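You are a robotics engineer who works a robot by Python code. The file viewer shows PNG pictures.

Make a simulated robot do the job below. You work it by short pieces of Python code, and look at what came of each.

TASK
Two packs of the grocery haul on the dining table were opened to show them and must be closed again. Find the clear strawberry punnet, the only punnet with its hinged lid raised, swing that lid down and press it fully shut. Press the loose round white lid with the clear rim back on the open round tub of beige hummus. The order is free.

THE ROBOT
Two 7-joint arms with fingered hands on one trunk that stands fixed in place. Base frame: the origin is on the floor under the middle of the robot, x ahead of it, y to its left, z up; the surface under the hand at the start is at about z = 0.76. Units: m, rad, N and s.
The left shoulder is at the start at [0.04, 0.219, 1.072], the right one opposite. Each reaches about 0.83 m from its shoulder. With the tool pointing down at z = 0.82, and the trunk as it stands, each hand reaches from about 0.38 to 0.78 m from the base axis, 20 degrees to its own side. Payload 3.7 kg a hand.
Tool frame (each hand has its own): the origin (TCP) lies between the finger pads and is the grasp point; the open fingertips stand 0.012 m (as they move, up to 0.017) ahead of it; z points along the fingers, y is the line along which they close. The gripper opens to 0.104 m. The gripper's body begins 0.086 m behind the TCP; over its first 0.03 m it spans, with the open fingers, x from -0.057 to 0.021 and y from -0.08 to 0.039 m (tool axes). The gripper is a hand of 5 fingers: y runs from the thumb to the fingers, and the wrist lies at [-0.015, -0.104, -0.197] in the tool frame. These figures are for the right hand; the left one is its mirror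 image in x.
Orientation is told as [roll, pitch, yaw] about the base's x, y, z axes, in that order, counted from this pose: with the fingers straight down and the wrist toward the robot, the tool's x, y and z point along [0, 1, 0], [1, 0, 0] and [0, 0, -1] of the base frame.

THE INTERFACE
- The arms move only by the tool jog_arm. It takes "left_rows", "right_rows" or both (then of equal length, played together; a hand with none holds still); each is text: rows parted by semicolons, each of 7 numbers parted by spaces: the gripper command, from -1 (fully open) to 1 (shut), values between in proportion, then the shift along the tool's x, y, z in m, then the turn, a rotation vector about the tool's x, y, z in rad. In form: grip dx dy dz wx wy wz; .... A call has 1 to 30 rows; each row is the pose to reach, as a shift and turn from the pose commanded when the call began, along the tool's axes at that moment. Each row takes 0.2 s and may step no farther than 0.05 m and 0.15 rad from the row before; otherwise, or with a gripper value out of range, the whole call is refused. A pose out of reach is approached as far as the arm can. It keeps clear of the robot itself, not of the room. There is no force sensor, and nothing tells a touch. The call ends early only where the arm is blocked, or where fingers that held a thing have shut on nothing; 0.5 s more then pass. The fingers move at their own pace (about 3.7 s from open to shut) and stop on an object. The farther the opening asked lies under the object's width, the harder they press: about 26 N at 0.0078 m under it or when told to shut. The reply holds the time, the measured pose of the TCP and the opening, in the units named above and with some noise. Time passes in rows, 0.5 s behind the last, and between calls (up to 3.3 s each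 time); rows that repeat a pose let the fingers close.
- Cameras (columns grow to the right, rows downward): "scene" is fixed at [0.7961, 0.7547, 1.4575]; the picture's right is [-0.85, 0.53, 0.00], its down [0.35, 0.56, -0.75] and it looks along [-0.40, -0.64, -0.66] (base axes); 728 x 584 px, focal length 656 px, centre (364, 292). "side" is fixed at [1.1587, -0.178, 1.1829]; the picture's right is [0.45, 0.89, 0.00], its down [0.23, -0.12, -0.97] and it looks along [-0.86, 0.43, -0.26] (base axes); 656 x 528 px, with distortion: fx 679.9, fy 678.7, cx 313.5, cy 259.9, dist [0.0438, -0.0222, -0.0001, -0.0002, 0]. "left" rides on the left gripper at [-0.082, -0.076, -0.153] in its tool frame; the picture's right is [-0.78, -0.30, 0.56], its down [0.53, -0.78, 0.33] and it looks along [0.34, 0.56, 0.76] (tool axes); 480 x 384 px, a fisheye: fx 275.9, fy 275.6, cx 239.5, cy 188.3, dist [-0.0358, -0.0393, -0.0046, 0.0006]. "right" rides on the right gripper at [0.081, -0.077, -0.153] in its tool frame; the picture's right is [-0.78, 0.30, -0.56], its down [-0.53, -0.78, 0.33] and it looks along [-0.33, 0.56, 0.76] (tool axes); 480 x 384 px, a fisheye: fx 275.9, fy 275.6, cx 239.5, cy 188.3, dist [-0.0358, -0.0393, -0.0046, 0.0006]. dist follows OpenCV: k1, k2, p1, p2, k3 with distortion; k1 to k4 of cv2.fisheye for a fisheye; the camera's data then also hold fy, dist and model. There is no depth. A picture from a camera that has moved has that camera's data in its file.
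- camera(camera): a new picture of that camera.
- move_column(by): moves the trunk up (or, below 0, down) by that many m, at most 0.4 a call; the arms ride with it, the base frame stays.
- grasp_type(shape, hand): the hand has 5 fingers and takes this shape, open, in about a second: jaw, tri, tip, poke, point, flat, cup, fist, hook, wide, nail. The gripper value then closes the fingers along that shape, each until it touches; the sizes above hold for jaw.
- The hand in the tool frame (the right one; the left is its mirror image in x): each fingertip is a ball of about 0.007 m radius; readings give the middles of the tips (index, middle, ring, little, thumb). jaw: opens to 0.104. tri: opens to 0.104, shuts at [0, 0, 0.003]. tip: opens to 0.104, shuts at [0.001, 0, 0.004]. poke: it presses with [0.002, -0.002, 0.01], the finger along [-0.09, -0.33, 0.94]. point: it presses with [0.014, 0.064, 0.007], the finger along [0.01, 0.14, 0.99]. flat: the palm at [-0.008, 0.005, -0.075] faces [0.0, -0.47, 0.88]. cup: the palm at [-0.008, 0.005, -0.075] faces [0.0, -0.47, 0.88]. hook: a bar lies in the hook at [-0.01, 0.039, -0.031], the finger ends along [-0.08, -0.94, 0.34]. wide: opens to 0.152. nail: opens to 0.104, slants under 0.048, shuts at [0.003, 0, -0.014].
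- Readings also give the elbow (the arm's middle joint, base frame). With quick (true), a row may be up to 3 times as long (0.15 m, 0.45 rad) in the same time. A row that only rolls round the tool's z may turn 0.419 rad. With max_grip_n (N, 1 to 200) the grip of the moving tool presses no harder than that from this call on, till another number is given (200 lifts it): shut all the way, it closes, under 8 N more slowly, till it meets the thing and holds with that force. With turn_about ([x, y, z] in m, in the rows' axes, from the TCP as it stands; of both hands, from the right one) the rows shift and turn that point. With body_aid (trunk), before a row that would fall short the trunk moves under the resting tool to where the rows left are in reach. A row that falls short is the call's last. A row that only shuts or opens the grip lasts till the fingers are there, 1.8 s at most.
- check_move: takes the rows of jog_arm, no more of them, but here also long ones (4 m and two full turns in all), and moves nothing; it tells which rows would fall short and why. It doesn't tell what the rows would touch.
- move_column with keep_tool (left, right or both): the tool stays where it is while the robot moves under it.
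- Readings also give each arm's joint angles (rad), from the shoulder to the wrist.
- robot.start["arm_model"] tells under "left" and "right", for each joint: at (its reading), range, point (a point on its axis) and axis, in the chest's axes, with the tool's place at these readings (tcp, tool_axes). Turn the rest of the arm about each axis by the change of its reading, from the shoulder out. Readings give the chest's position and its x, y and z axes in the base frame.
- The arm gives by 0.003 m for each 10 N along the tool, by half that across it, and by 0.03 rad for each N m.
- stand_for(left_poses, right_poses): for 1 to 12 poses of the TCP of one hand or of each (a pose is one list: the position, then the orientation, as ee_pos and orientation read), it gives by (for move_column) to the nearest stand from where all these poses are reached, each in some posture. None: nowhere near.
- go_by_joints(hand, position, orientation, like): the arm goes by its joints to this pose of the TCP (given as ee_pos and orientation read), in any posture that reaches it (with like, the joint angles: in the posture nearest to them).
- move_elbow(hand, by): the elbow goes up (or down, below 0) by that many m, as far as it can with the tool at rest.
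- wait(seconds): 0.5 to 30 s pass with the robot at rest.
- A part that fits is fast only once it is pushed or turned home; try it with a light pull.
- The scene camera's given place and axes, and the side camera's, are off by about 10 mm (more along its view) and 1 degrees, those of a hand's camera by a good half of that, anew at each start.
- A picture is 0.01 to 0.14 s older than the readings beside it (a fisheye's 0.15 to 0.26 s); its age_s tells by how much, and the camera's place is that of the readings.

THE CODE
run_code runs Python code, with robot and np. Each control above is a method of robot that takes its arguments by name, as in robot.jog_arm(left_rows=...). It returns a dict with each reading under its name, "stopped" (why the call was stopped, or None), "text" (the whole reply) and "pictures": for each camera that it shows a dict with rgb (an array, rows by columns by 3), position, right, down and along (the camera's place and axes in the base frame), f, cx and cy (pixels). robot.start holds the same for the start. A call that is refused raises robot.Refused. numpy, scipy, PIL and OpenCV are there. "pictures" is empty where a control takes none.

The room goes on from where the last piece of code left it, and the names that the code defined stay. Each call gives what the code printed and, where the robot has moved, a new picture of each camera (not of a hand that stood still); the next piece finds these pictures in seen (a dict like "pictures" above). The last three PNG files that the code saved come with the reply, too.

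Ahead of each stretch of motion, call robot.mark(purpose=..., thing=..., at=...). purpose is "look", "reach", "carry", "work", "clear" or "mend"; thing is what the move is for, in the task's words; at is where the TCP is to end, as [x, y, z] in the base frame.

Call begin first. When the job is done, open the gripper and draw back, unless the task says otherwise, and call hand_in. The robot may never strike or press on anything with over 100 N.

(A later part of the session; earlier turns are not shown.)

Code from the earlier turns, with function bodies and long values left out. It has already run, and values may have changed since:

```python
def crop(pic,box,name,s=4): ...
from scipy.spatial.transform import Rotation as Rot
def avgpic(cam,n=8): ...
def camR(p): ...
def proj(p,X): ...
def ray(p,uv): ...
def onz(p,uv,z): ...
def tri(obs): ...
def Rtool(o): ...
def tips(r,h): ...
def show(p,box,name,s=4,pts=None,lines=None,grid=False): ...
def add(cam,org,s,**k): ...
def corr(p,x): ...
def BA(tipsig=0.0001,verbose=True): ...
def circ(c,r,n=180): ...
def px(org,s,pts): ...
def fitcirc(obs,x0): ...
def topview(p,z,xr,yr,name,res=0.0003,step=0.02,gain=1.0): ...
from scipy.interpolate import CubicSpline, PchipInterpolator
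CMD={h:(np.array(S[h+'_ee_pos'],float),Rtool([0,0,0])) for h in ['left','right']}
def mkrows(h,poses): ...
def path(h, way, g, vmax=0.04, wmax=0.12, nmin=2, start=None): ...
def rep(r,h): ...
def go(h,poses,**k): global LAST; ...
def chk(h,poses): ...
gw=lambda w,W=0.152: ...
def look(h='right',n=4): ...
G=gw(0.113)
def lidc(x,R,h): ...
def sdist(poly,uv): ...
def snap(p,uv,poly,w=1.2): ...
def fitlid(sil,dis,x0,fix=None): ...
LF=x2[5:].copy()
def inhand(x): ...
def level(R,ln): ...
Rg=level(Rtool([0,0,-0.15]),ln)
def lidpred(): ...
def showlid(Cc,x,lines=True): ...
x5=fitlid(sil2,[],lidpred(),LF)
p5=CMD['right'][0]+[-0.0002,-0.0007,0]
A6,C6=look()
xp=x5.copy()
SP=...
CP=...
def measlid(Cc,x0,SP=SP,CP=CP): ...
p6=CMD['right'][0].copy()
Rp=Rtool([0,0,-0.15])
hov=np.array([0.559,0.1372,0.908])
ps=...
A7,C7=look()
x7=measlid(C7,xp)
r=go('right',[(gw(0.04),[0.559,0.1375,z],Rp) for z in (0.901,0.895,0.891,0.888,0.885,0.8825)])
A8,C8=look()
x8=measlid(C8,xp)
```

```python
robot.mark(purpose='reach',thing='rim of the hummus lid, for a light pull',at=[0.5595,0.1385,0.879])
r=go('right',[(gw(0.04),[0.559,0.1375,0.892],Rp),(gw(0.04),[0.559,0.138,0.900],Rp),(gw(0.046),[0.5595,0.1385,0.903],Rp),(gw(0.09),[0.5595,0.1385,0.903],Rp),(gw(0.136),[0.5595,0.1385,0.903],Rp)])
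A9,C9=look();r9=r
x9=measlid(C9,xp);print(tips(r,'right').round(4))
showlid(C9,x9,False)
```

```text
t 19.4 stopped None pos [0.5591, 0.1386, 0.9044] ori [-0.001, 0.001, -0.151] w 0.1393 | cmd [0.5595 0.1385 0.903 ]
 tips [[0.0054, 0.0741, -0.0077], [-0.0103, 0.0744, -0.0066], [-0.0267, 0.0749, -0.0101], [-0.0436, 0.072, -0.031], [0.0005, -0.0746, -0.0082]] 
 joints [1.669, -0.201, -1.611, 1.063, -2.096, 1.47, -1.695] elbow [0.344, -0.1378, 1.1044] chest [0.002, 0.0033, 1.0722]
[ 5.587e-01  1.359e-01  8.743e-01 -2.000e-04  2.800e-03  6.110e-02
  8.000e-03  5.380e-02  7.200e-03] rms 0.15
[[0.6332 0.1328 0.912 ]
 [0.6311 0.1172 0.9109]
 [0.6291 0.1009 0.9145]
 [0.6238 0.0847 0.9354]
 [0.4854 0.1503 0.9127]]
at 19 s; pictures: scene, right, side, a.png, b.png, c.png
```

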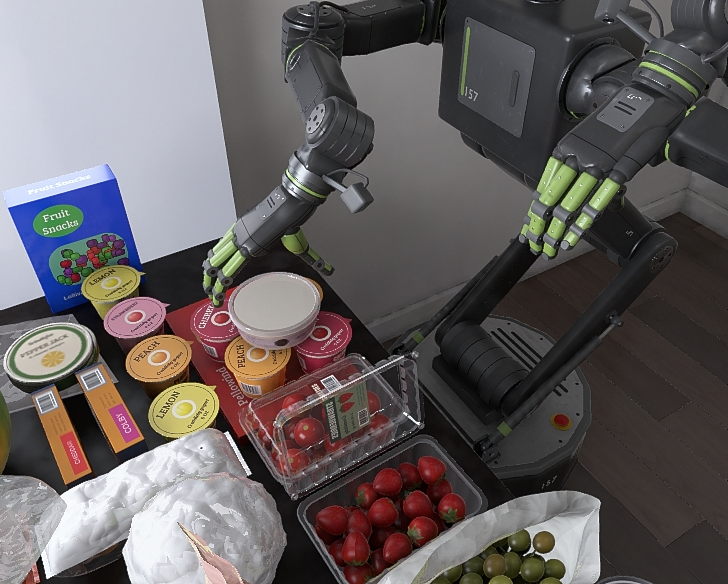

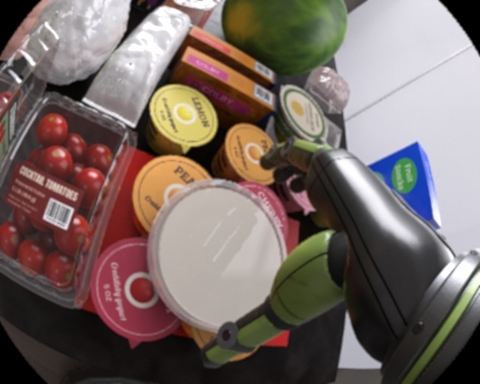

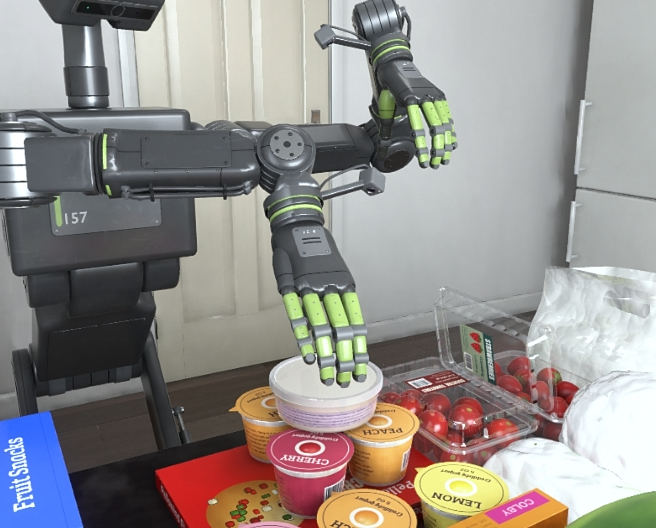

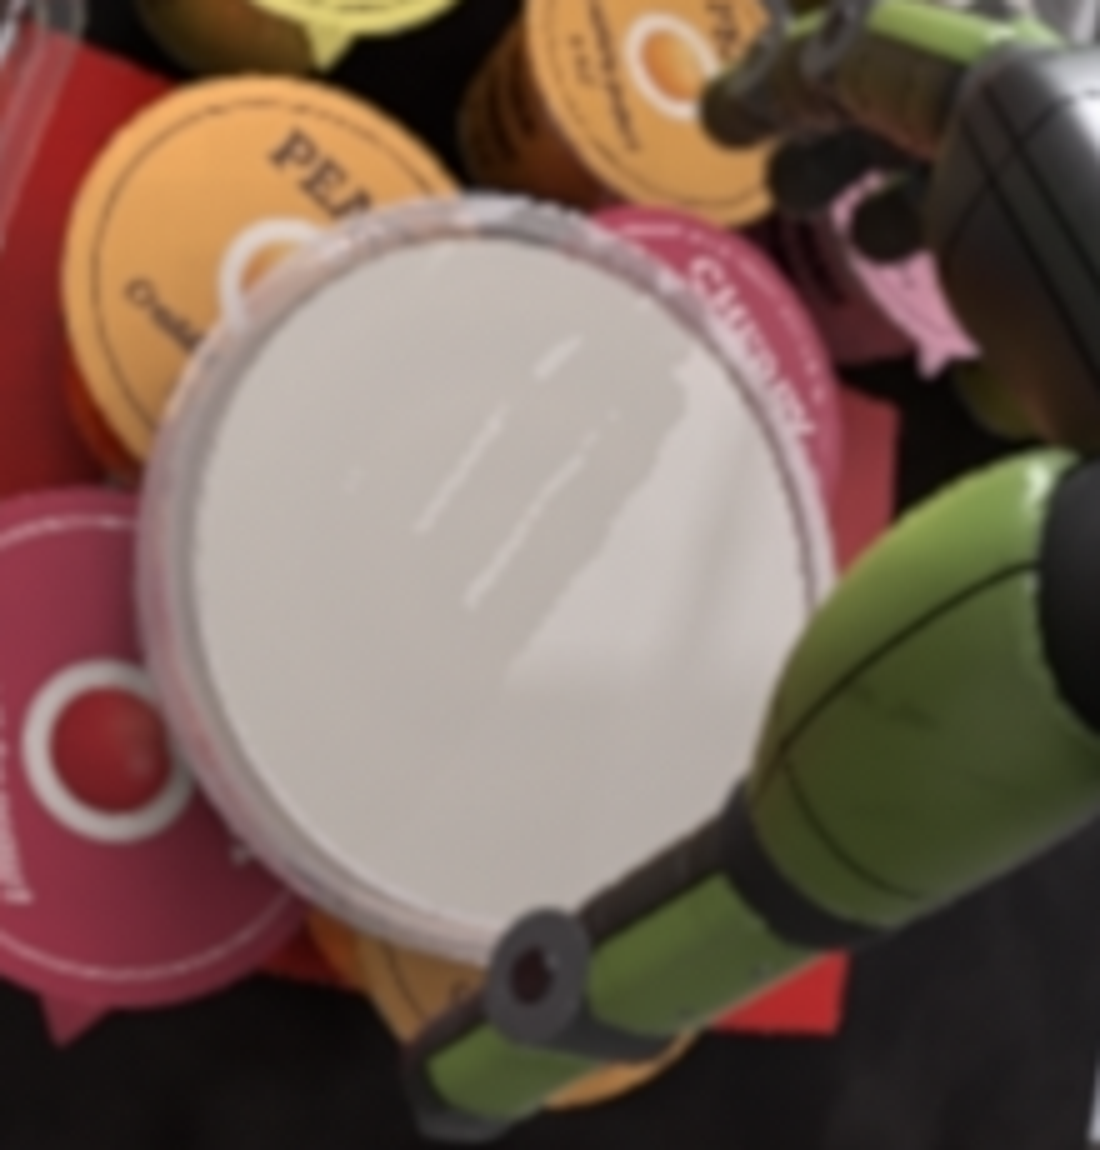

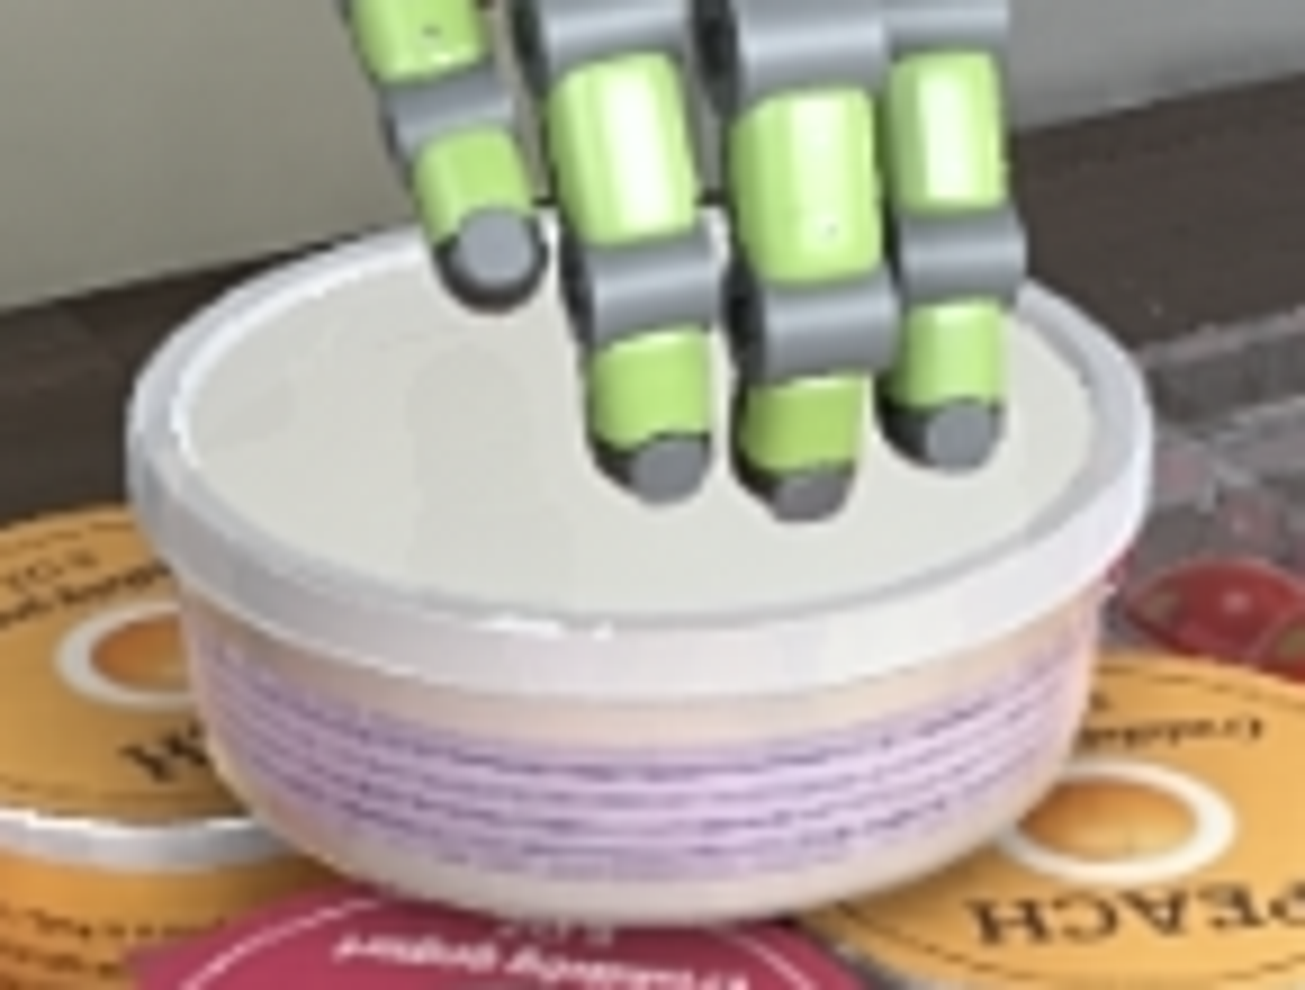

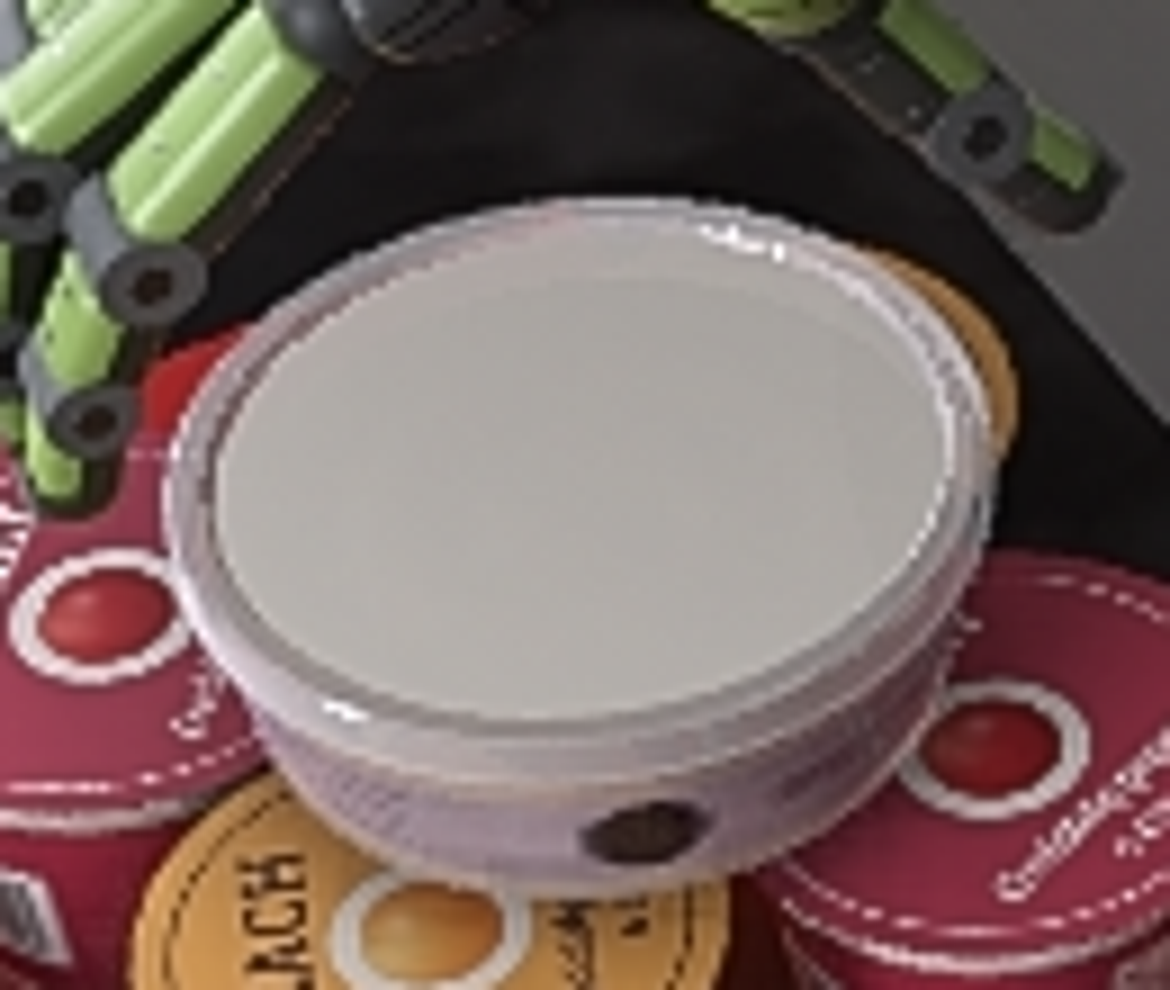

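```python
xy=[0.5597,0.1385]
r=go('right',[(gw(0.136),xy+[z],Rp) for z in (0.895,0.885,0.878)]+[(G,xy+[0.878],Rp)],max_grip_n=9)
robot.mark(purpose='work',thing='light pull on the hummus lid',at=xy+[0.883])
r=go('right',[(G,xy+[z],Rp) for z in (0.8795,0.8815,0.883)])
A10,C10=look();r10=r
xq=x9.copy();xq[2]+=0.004
x10=measlid(C10,xq,SP-[0,3.5],CP-[0,2.1]);print(tips(r,'right').round(4))
showlid(C10,x10,False)
```

```text
t 21.4 stopped None pos [0.5591, 0.1385, 0.8802] ori [-0.001, 0.0, -0.151] w 0.1202 | cmd [0.5597 0.1385 0.878 ]
 tips [[0.0059, 0.0663, -0.0018], [-0.0108, 0.0674, -0.0013], [-0.0273, 0.0631, -0.0017], [-0.0431, 0.0596, -0.021], [-0.0003, -0.0656, -0.0014]] 
 joints [1.63, -0.202, -1.644, 1.068, -2.122, 1.44, -1.667] elbow [0.348, -0.1354, 1.0921] chest [0.0017, 0.0033, 1.0723]
t 22.5 stopped None pos [0.5588, 0.1376, 0.8826] ori [-0.001, 0.003, -0.151] w 0.1184 | cmd [0.5597 0.1385 0.883 ]
 tips [[0.0053, 0.0667, -0.0018], [-0.0109, 0.0678, -0.0009], [-0.0273, 0.0631, -0.0017], [-0.0436, 0.059, -0.0211], [0.0013, -0.0638, -0.0004]] 
 joints [1.635, -0.197, -1.641, 1.073, -2.115, 1.445, -1.669] elbow [0.3476, -0.1343, 1.0902] chest [0.0023, 0.0034, 1.0722]
[0.5596 0.1364 0.8782 0.0042 0.0056 0.0611 0.008  0.0538 0.0072] rms 0.87
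[[0.6255 0.1328 0.8842]
 [0.6242 0.1166 0.8833]
 [0.6171 0.1011 0.8841]
 [0.6106 0.0856 0.9036]
 [0.4959 0.1485 0.8832]]
at 23 s; pictures: scene, right, side, a.png, b.png, c.png
```

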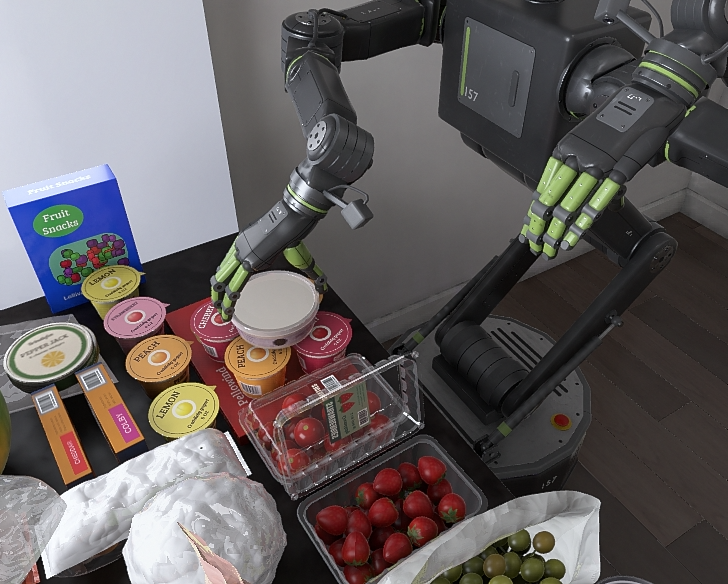

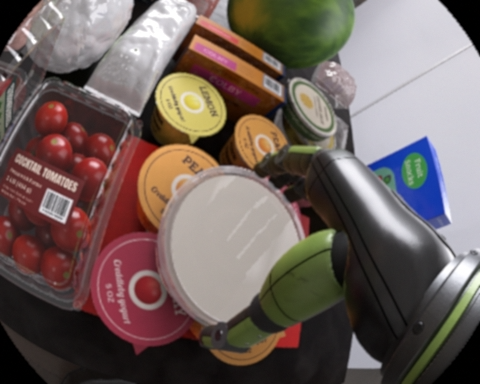

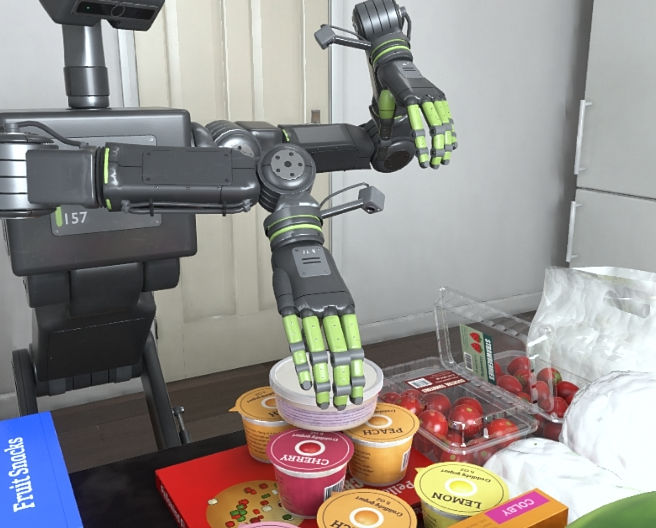

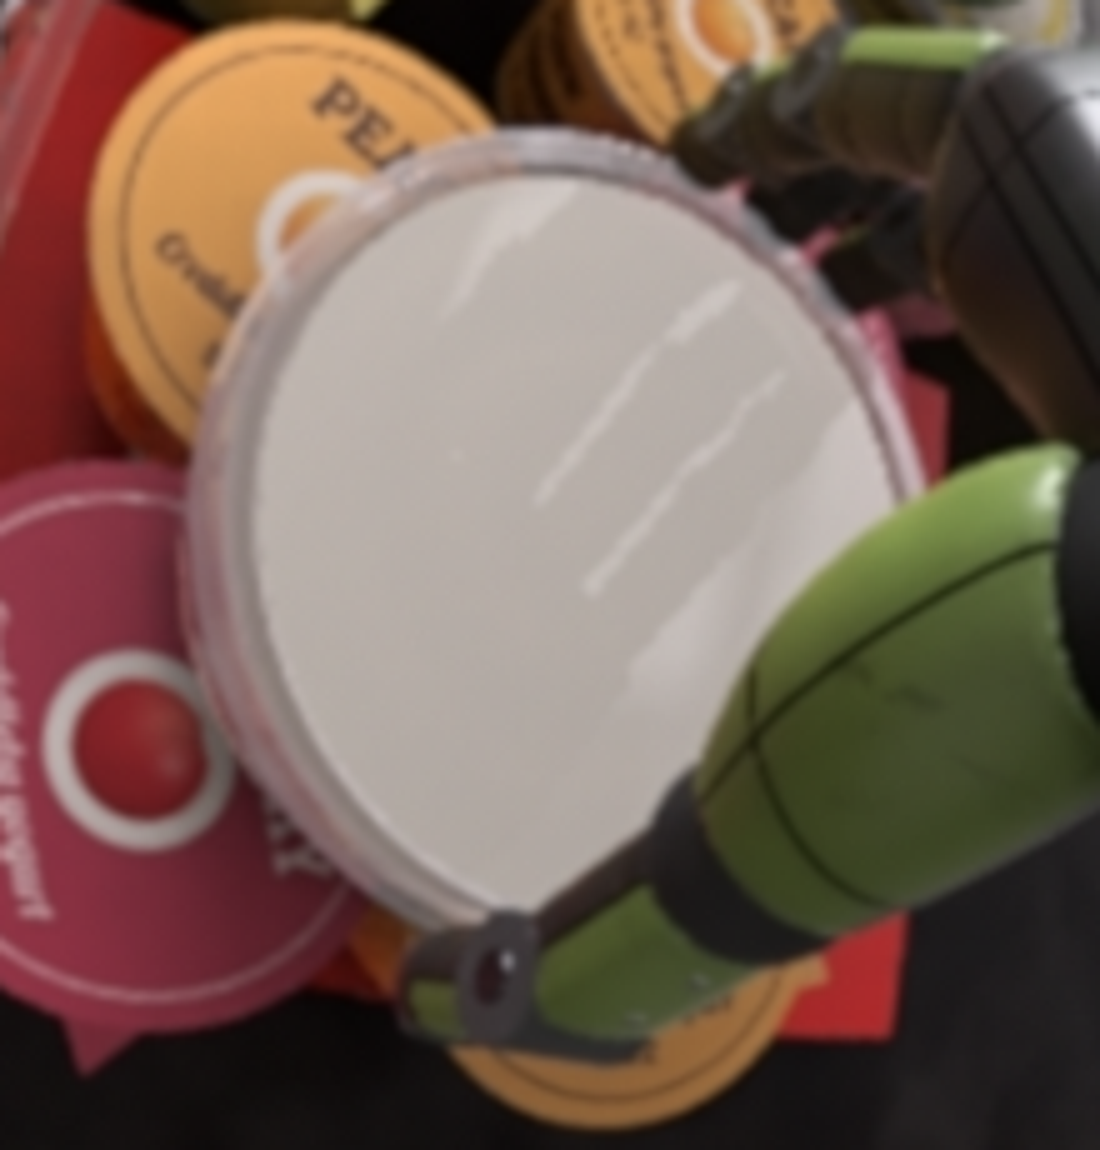

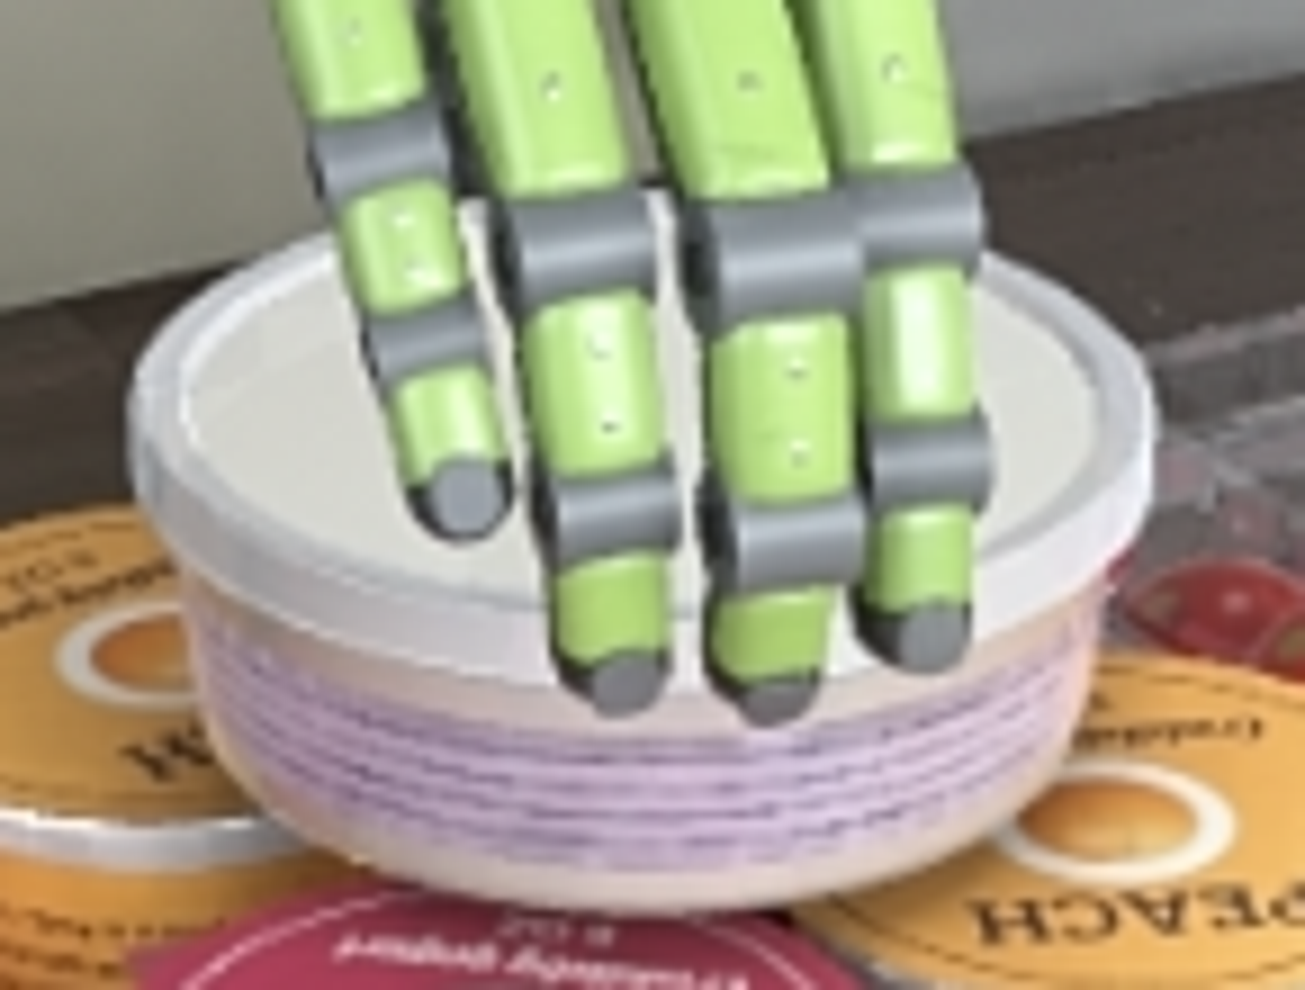

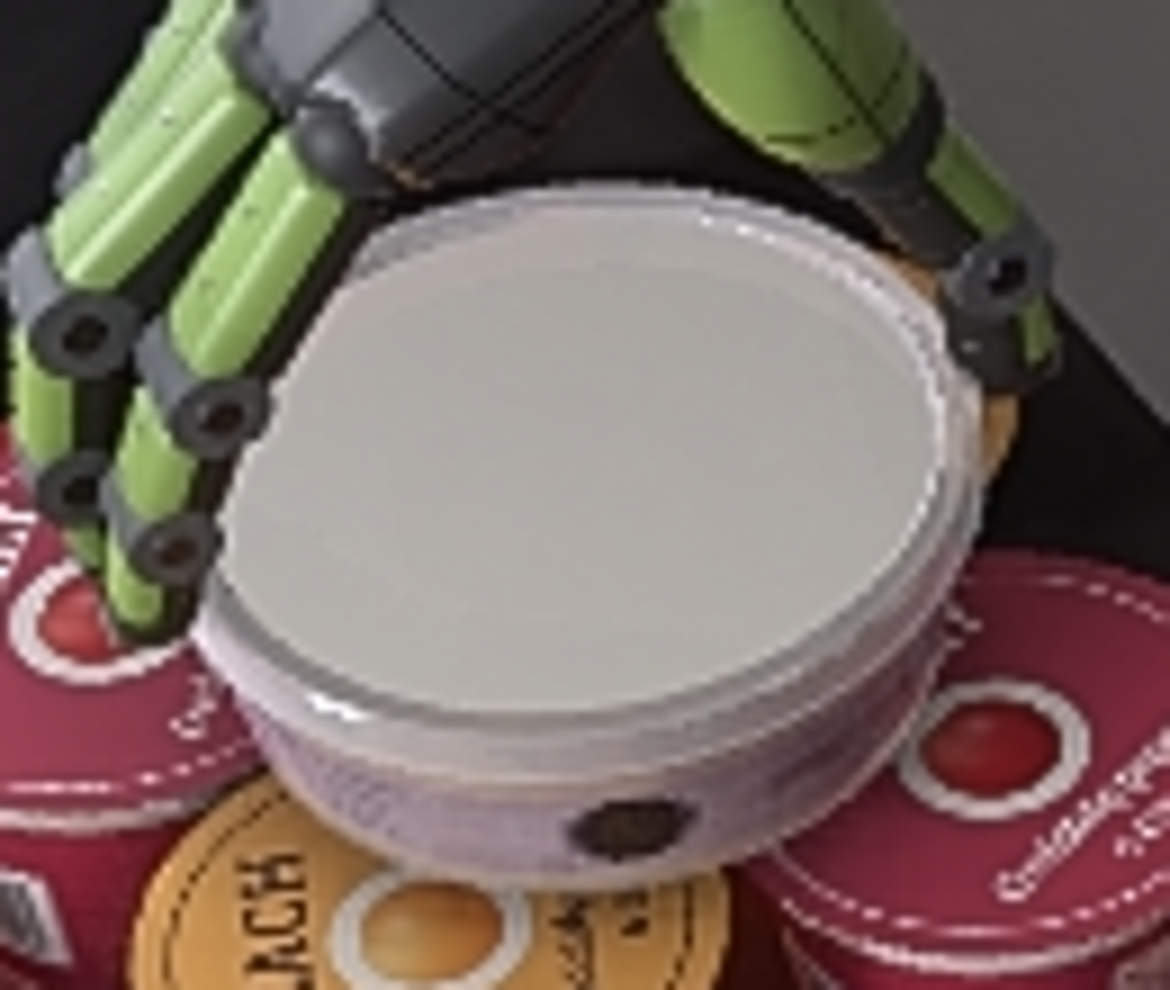

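```python
robot.mark(purpose='clear',thing='closed hummus tub',at=[0.47,-0.12,1.03])
ps=[(G,xy+[0.8805],Rp),(G,xy+[0.878],Rp),(gw(0.14),xy+[0.878],Rp)]
ps+=path('right',[([0.558,0.136,0.93],Rp),([0.53,0.06,0.99],[0,0,-0.1]),([0.47,-0.12,1.03],[0,0,0])],(gw(0.14),-1),vmax=0.04,start=(np.array(xy+[0.878]),Rp))
r=go('right',ps)
A11,C11=look();r11=r
x11=measlid(C11,x9)
showlid({k:C11[k] for k in ('side','scene')},x11,False)
# punnet model
PY=np.arctan2(0.0068,0.1755);H0=np.array([0.566,0.3762,0.813]);Rz=Rot.from_euler('z',PY).as_matrix()
def lidpt(th,a,s,d):
    return H0+Rz@np.array([a,s*np.cos(th)-d*np.sin(th),s*np.sin(th)+d*np.cos(th)])
def punlines(th):
    f=lambda a,s0,s1,d,t:np.array([lidpt(t,*q) for q in [(-a,s0,d),(a,s0,d),(a,s1,d),(-a,s1,d),(-a,s0,d)]])
    return [f(.094,0,.122,0,th),f(.08,.013,.109,.024,th),f(.094,0,.122,-.001,0)]
show(C11['scene'],(230,330,530,584),'a.png',4,None,punlines(np.radians(101)))
```

```text
t 26.9 stopped None pos [0.4696, -0.12, 1.0326] ori [0.003, 0.002, -0.003] w 0.1519 | cmd [ 0.47 -0.12  1.03]
 tips [[0.0065, 0.0821, -0.0144], [-0.011, 0.0828, -0.013], [-0.0273, 0.0842, -0.0168], [-0.0454, 0.0779, -0.0386], [-0.0001, -0.0837, -0.0148]] 
 joints [1.862, 0.698, -1.374, 1.977, -1.831, 1.642, -1.894] elbow [0.2848, -0.4105, 1.1489] chest [0.0009, 0.0005, 1.0715]
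[ 0.5597  0.1355  0.8744 -0.0015  0.003   0.0611  0.008   0.0538  0.0072] rms 0.15
at 27 s; pictures: scene, right, side, b.png, c.png, a.png
```

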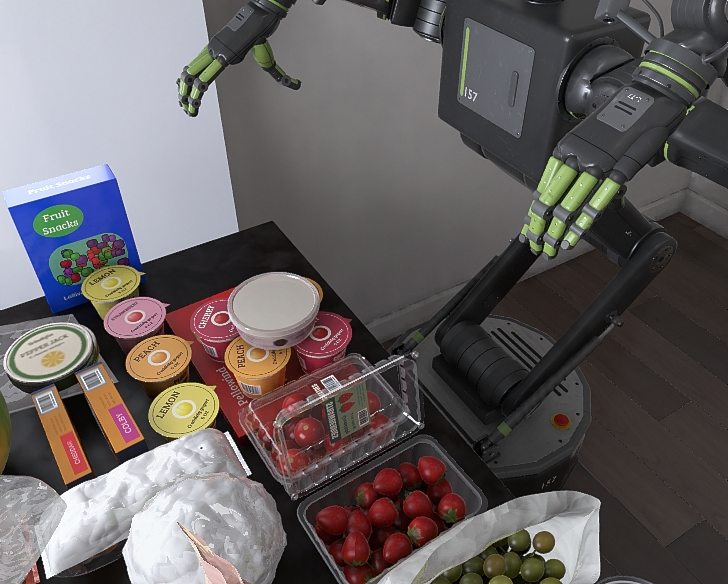

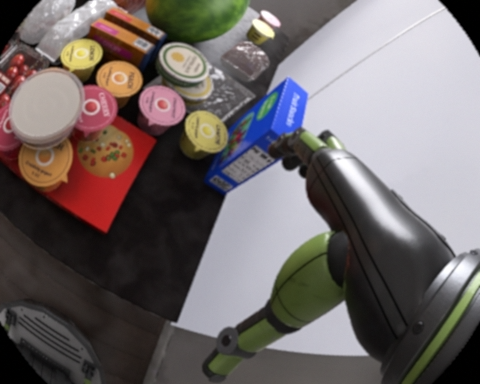

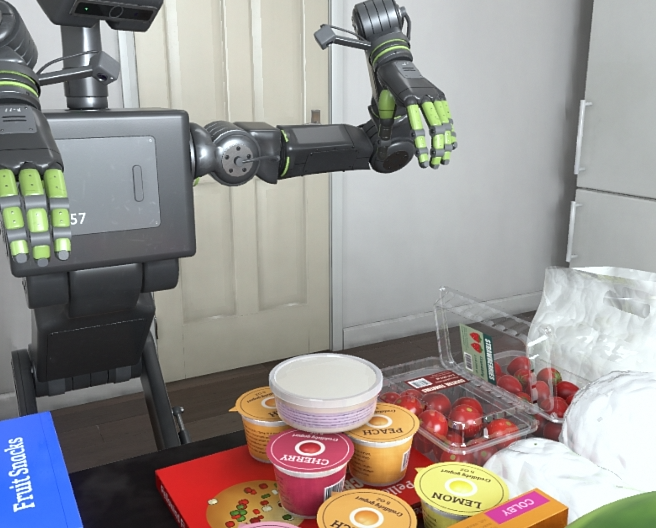

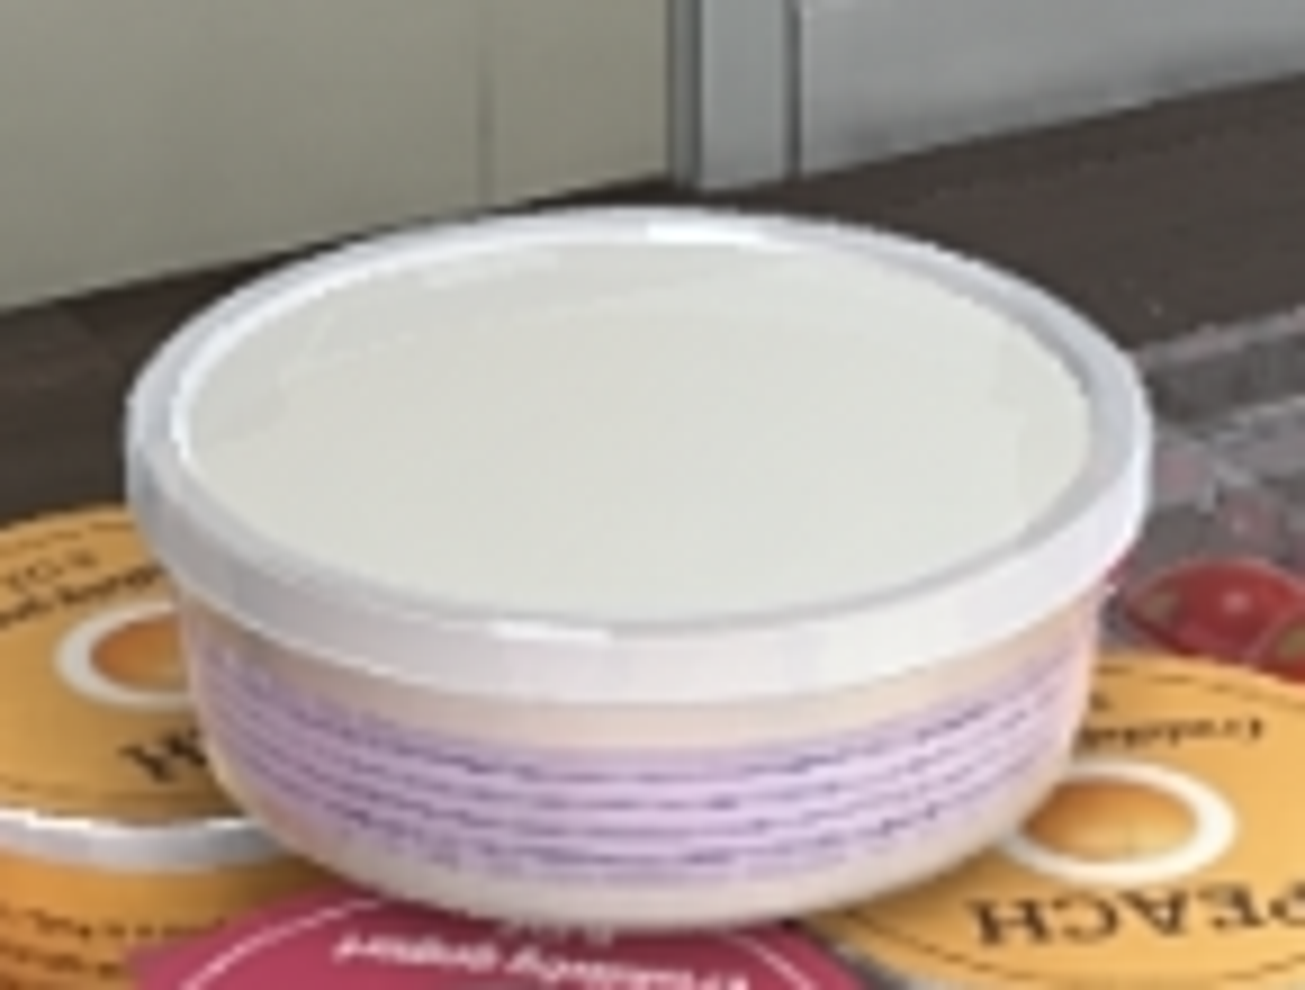

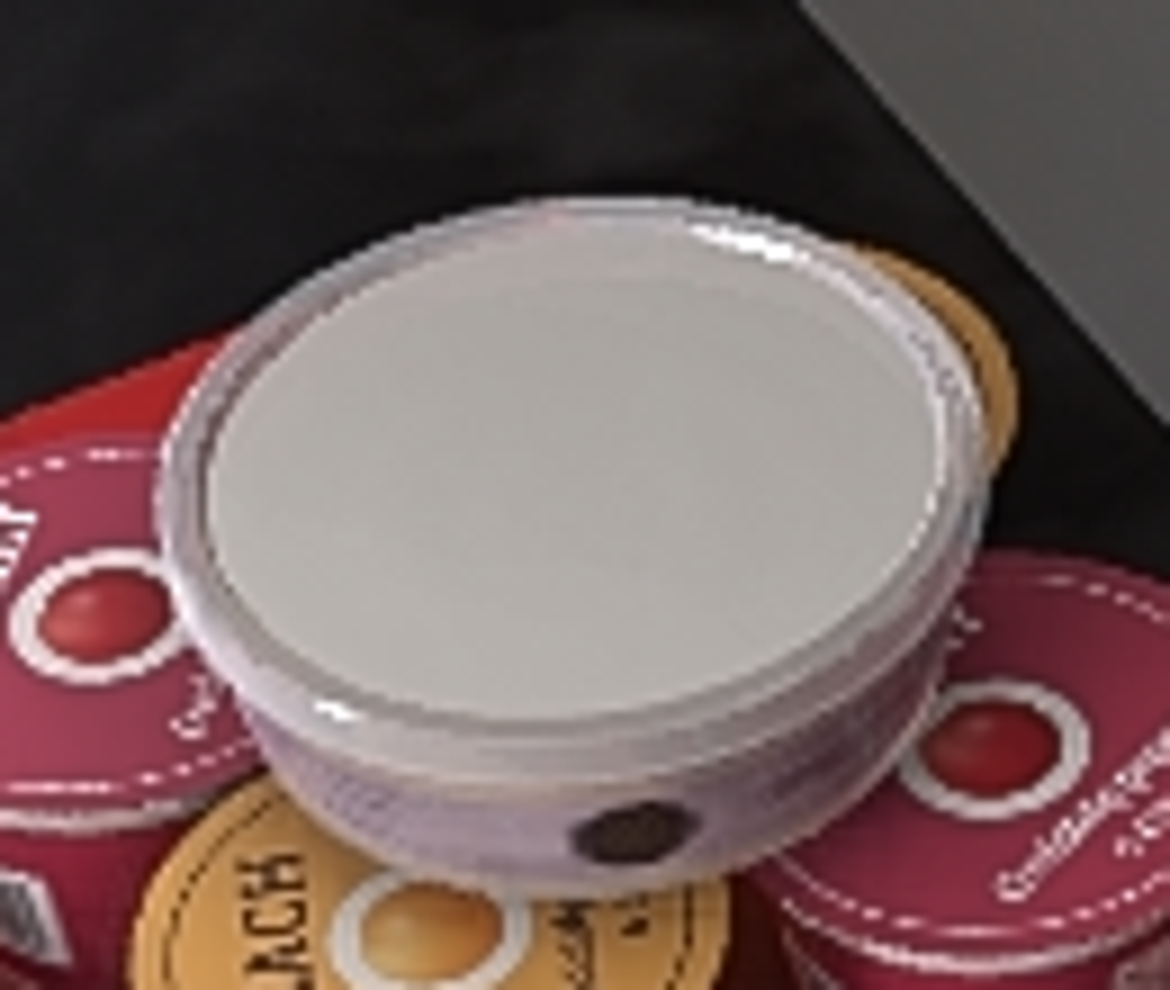

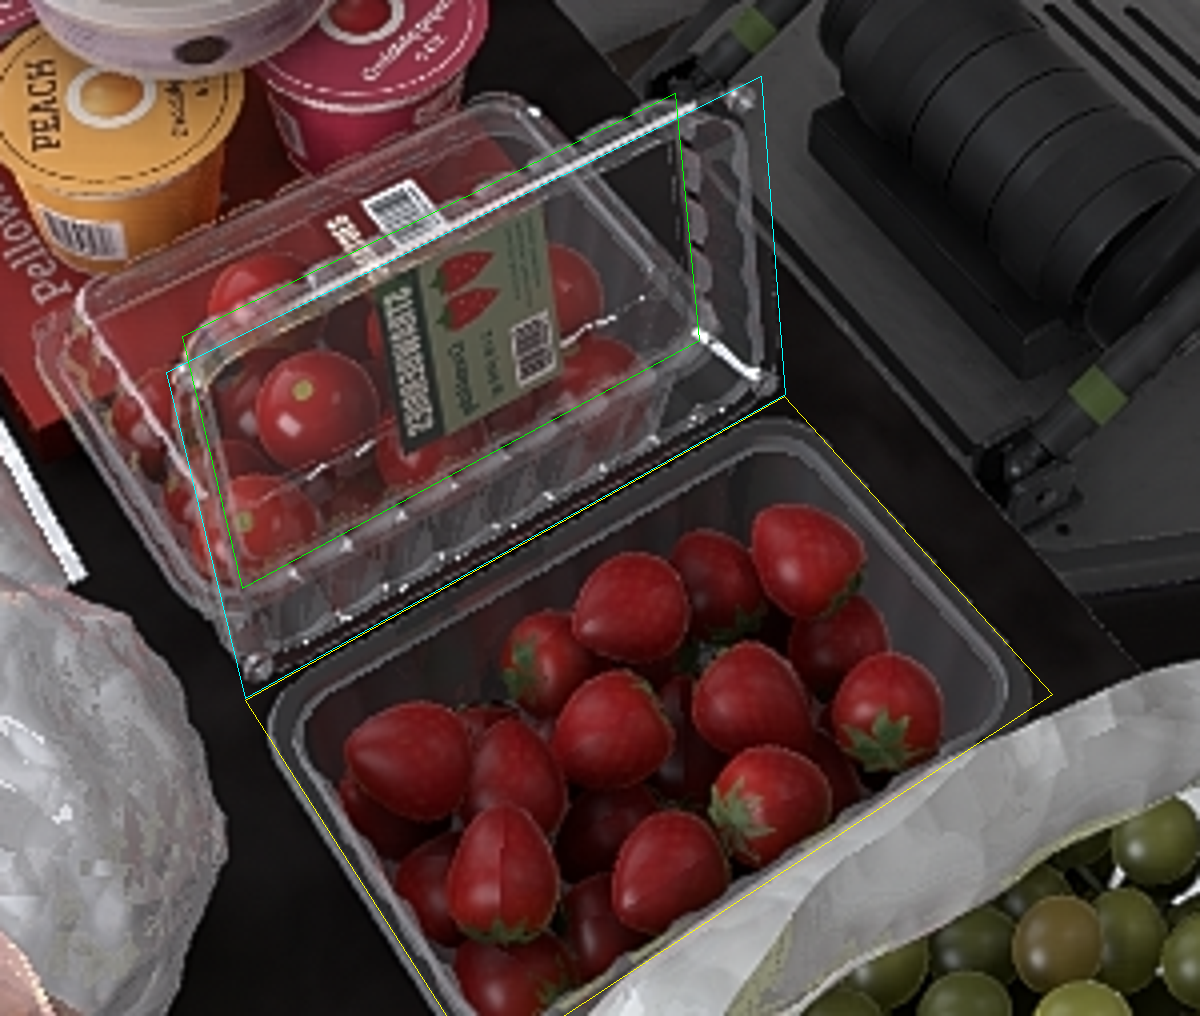

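```python
TL=np.array([[-0.006,0.031,0.0036],[0.0115,0.032,0.0035],[0.027,0.033,0],[0.043,0.035,-0.0125],[0,-0.032,0.003]])
GL=gw(0.05,0.104)
def swing(deg,dz=0):
    th=np.radians(deg);roll=np.radians(8+17*min(max(deg,0),101)/101)
    R=Rtool([roll,0,0]);W=TL@R.T
    e=Rz@[0,np.cos(th),np.sin(th)];n=Rz@[0,-np.sin(th),np.cos(th)]
    sr=float(PchipInterpolator([-10,0,25,60,101,130],[.109,.109,.097,.083,.081,.085])(deg))
    s=sr-W[2]@e;d=0.024+0.0075-(W@n).min()
    return lidpt(th,-0.006,s,d)+[0,0,dz],R
for deg in (112,101,90,75,60,45,30,15,5,0):
    p,R=swing(deg);W=p+TL@R.T;print(deg,p.round(3),'lowest',W[:,2].min().round(3),'little',W[3].round(3))
p,R=swing(112)
way=[([0.47,0.305,1.01],[0.25,0,0]),([0.555,0.272,0.935],[0.41,0,0]),(p,R)]
app=path('left',way,(-1,GL))
arc=[(GL,*swing(d)) for d in (106,99,91,82,72,62,52,42,33,25,18,12,8,5,3)]
print(len(app));chk('left',app+arc)
for g,p,R in app: print(p.round(3))
```

```text
112 [0.564 0.279 0.86 ] lowest 0.854 little [0.599 0.313 0.889]
101 [0.563 0.294 0.873] lowest 0.867 little [0.598 0.328 0.902]
90 [0.563 0.311 0.884] lowest 0.878 little [0.598 0.346 0.912]
75 [0.562 0.337 0.892] lowest 0.887 little [0.597 0.373 0.919]
60 [0.56  0.365 0.893] lowest 0.888 little [0.595 0.402 0.918]
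45 [0.559 0.391 0.89 ] lowest 0.885 little [0.594 0.429 0.913]
30 [0.558 0.417 0.882] lowest 0.877 little [0.593 0.456 0.903]
15 [0.557 0.441 0.867] lowest 0.863 little [0.592 0.481 0.887]
5 [0.557 0.455 0.855] lowest 0.851 little [0.592 0.496 0.874]
0 [0.557 0.459 0.849] lowest 0.844 little [0.592 0.5   0.867]
11
every row is in reach
left fingertips at the last pose, as now bent (base frame): [[0.614, 0.45, 0.85], [0.615, 0.467, 0.852], [0.616, 0.483, 0.858], [0.613, 0.495, 0.879], [0.497, 0.456, 0.852]]
[0.336 0.384 1.076]
[0.362 0.366 1.067]
[0.395 0.345 1.052]
[0.427 0.327 1.036]
[0.458 0.311 1.018]
[0.49  0.296 0.998]
[0.526 0.282 0.973]
[0.551 0.273 0.945]
[0.56  0.273 0.911]
[0.563 0.276 0.878]
[0.564 0.279 0.86 ]
at 27 s; pictures: scene, side
```

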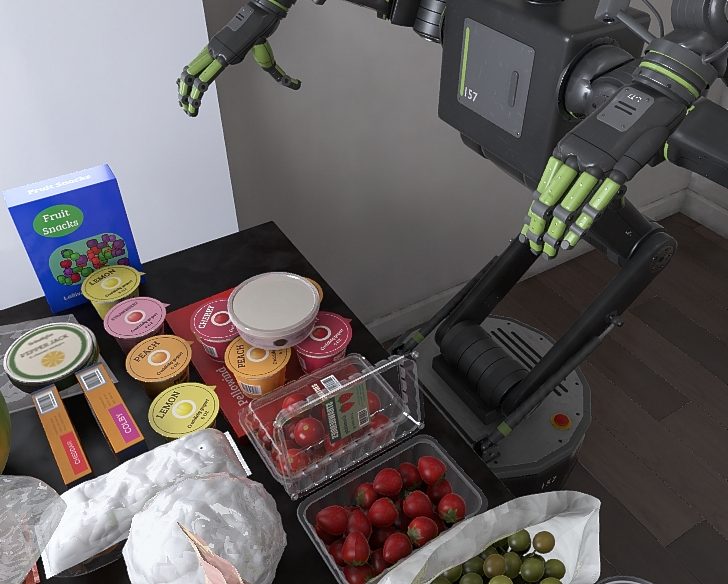

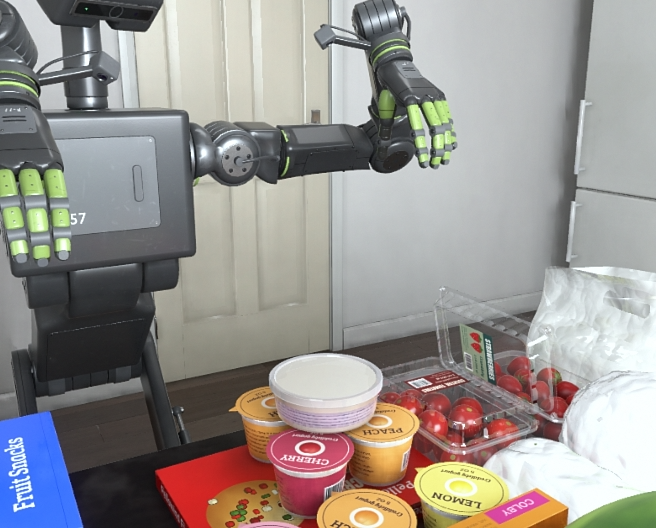

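```python
p,R=swing(112);p=p+[0,0,0.009]
robot.mark(purpose='reach',thing='raised lid of the strawberry punnet',at=list(map(float,p)))
app=path('left',[([0.47,0.305,1.01],[0.25,0,0]),([0.555,0.272,0.935],[0.41,0,0]),(p,R)],GL)
r=go('left',app,max_grip_n=200)
B1,D1=look('left');T=tips(r,'left');print(T.round(3))
show(D1['scene'],(230,280,530,584),'a.png',4,T)
show(D1['side'],(330,230,620,470),'b.png',4,T)
```

```text
t 30.1 stopped None pos [0.5634, 0.2783, 0.8696] ori [0.432, 0.001, 0.004] w 0.0484 | cmd [0.5638 0.2789 0.8689]
 tips [[-0.0066, 0.0318, 0.0031], [0.0112, 0.0323, 0.004], [0.0271, 0.0333, -0.0001], [0.0419, 0.0361, -0.0118], [-0.0004, -0.0336, 0.0034]] 
 joints [-1.033, 2.524, 0.754, 1.77, 1.079, -1.079, 1.173] elbow [0.276, 0.389, 1.1962] chest [0.002, 0.0015, 1.0706]
[[0.595 0.274 0.864]
 [0.596 0.29  0.871]
 [0.597 0.303 0.881]
 [0.599 0.312 0.898]
 [0.53  0.279 0.866]]
at 30 s; pictures: scene, left, side, a.png, b.png
```

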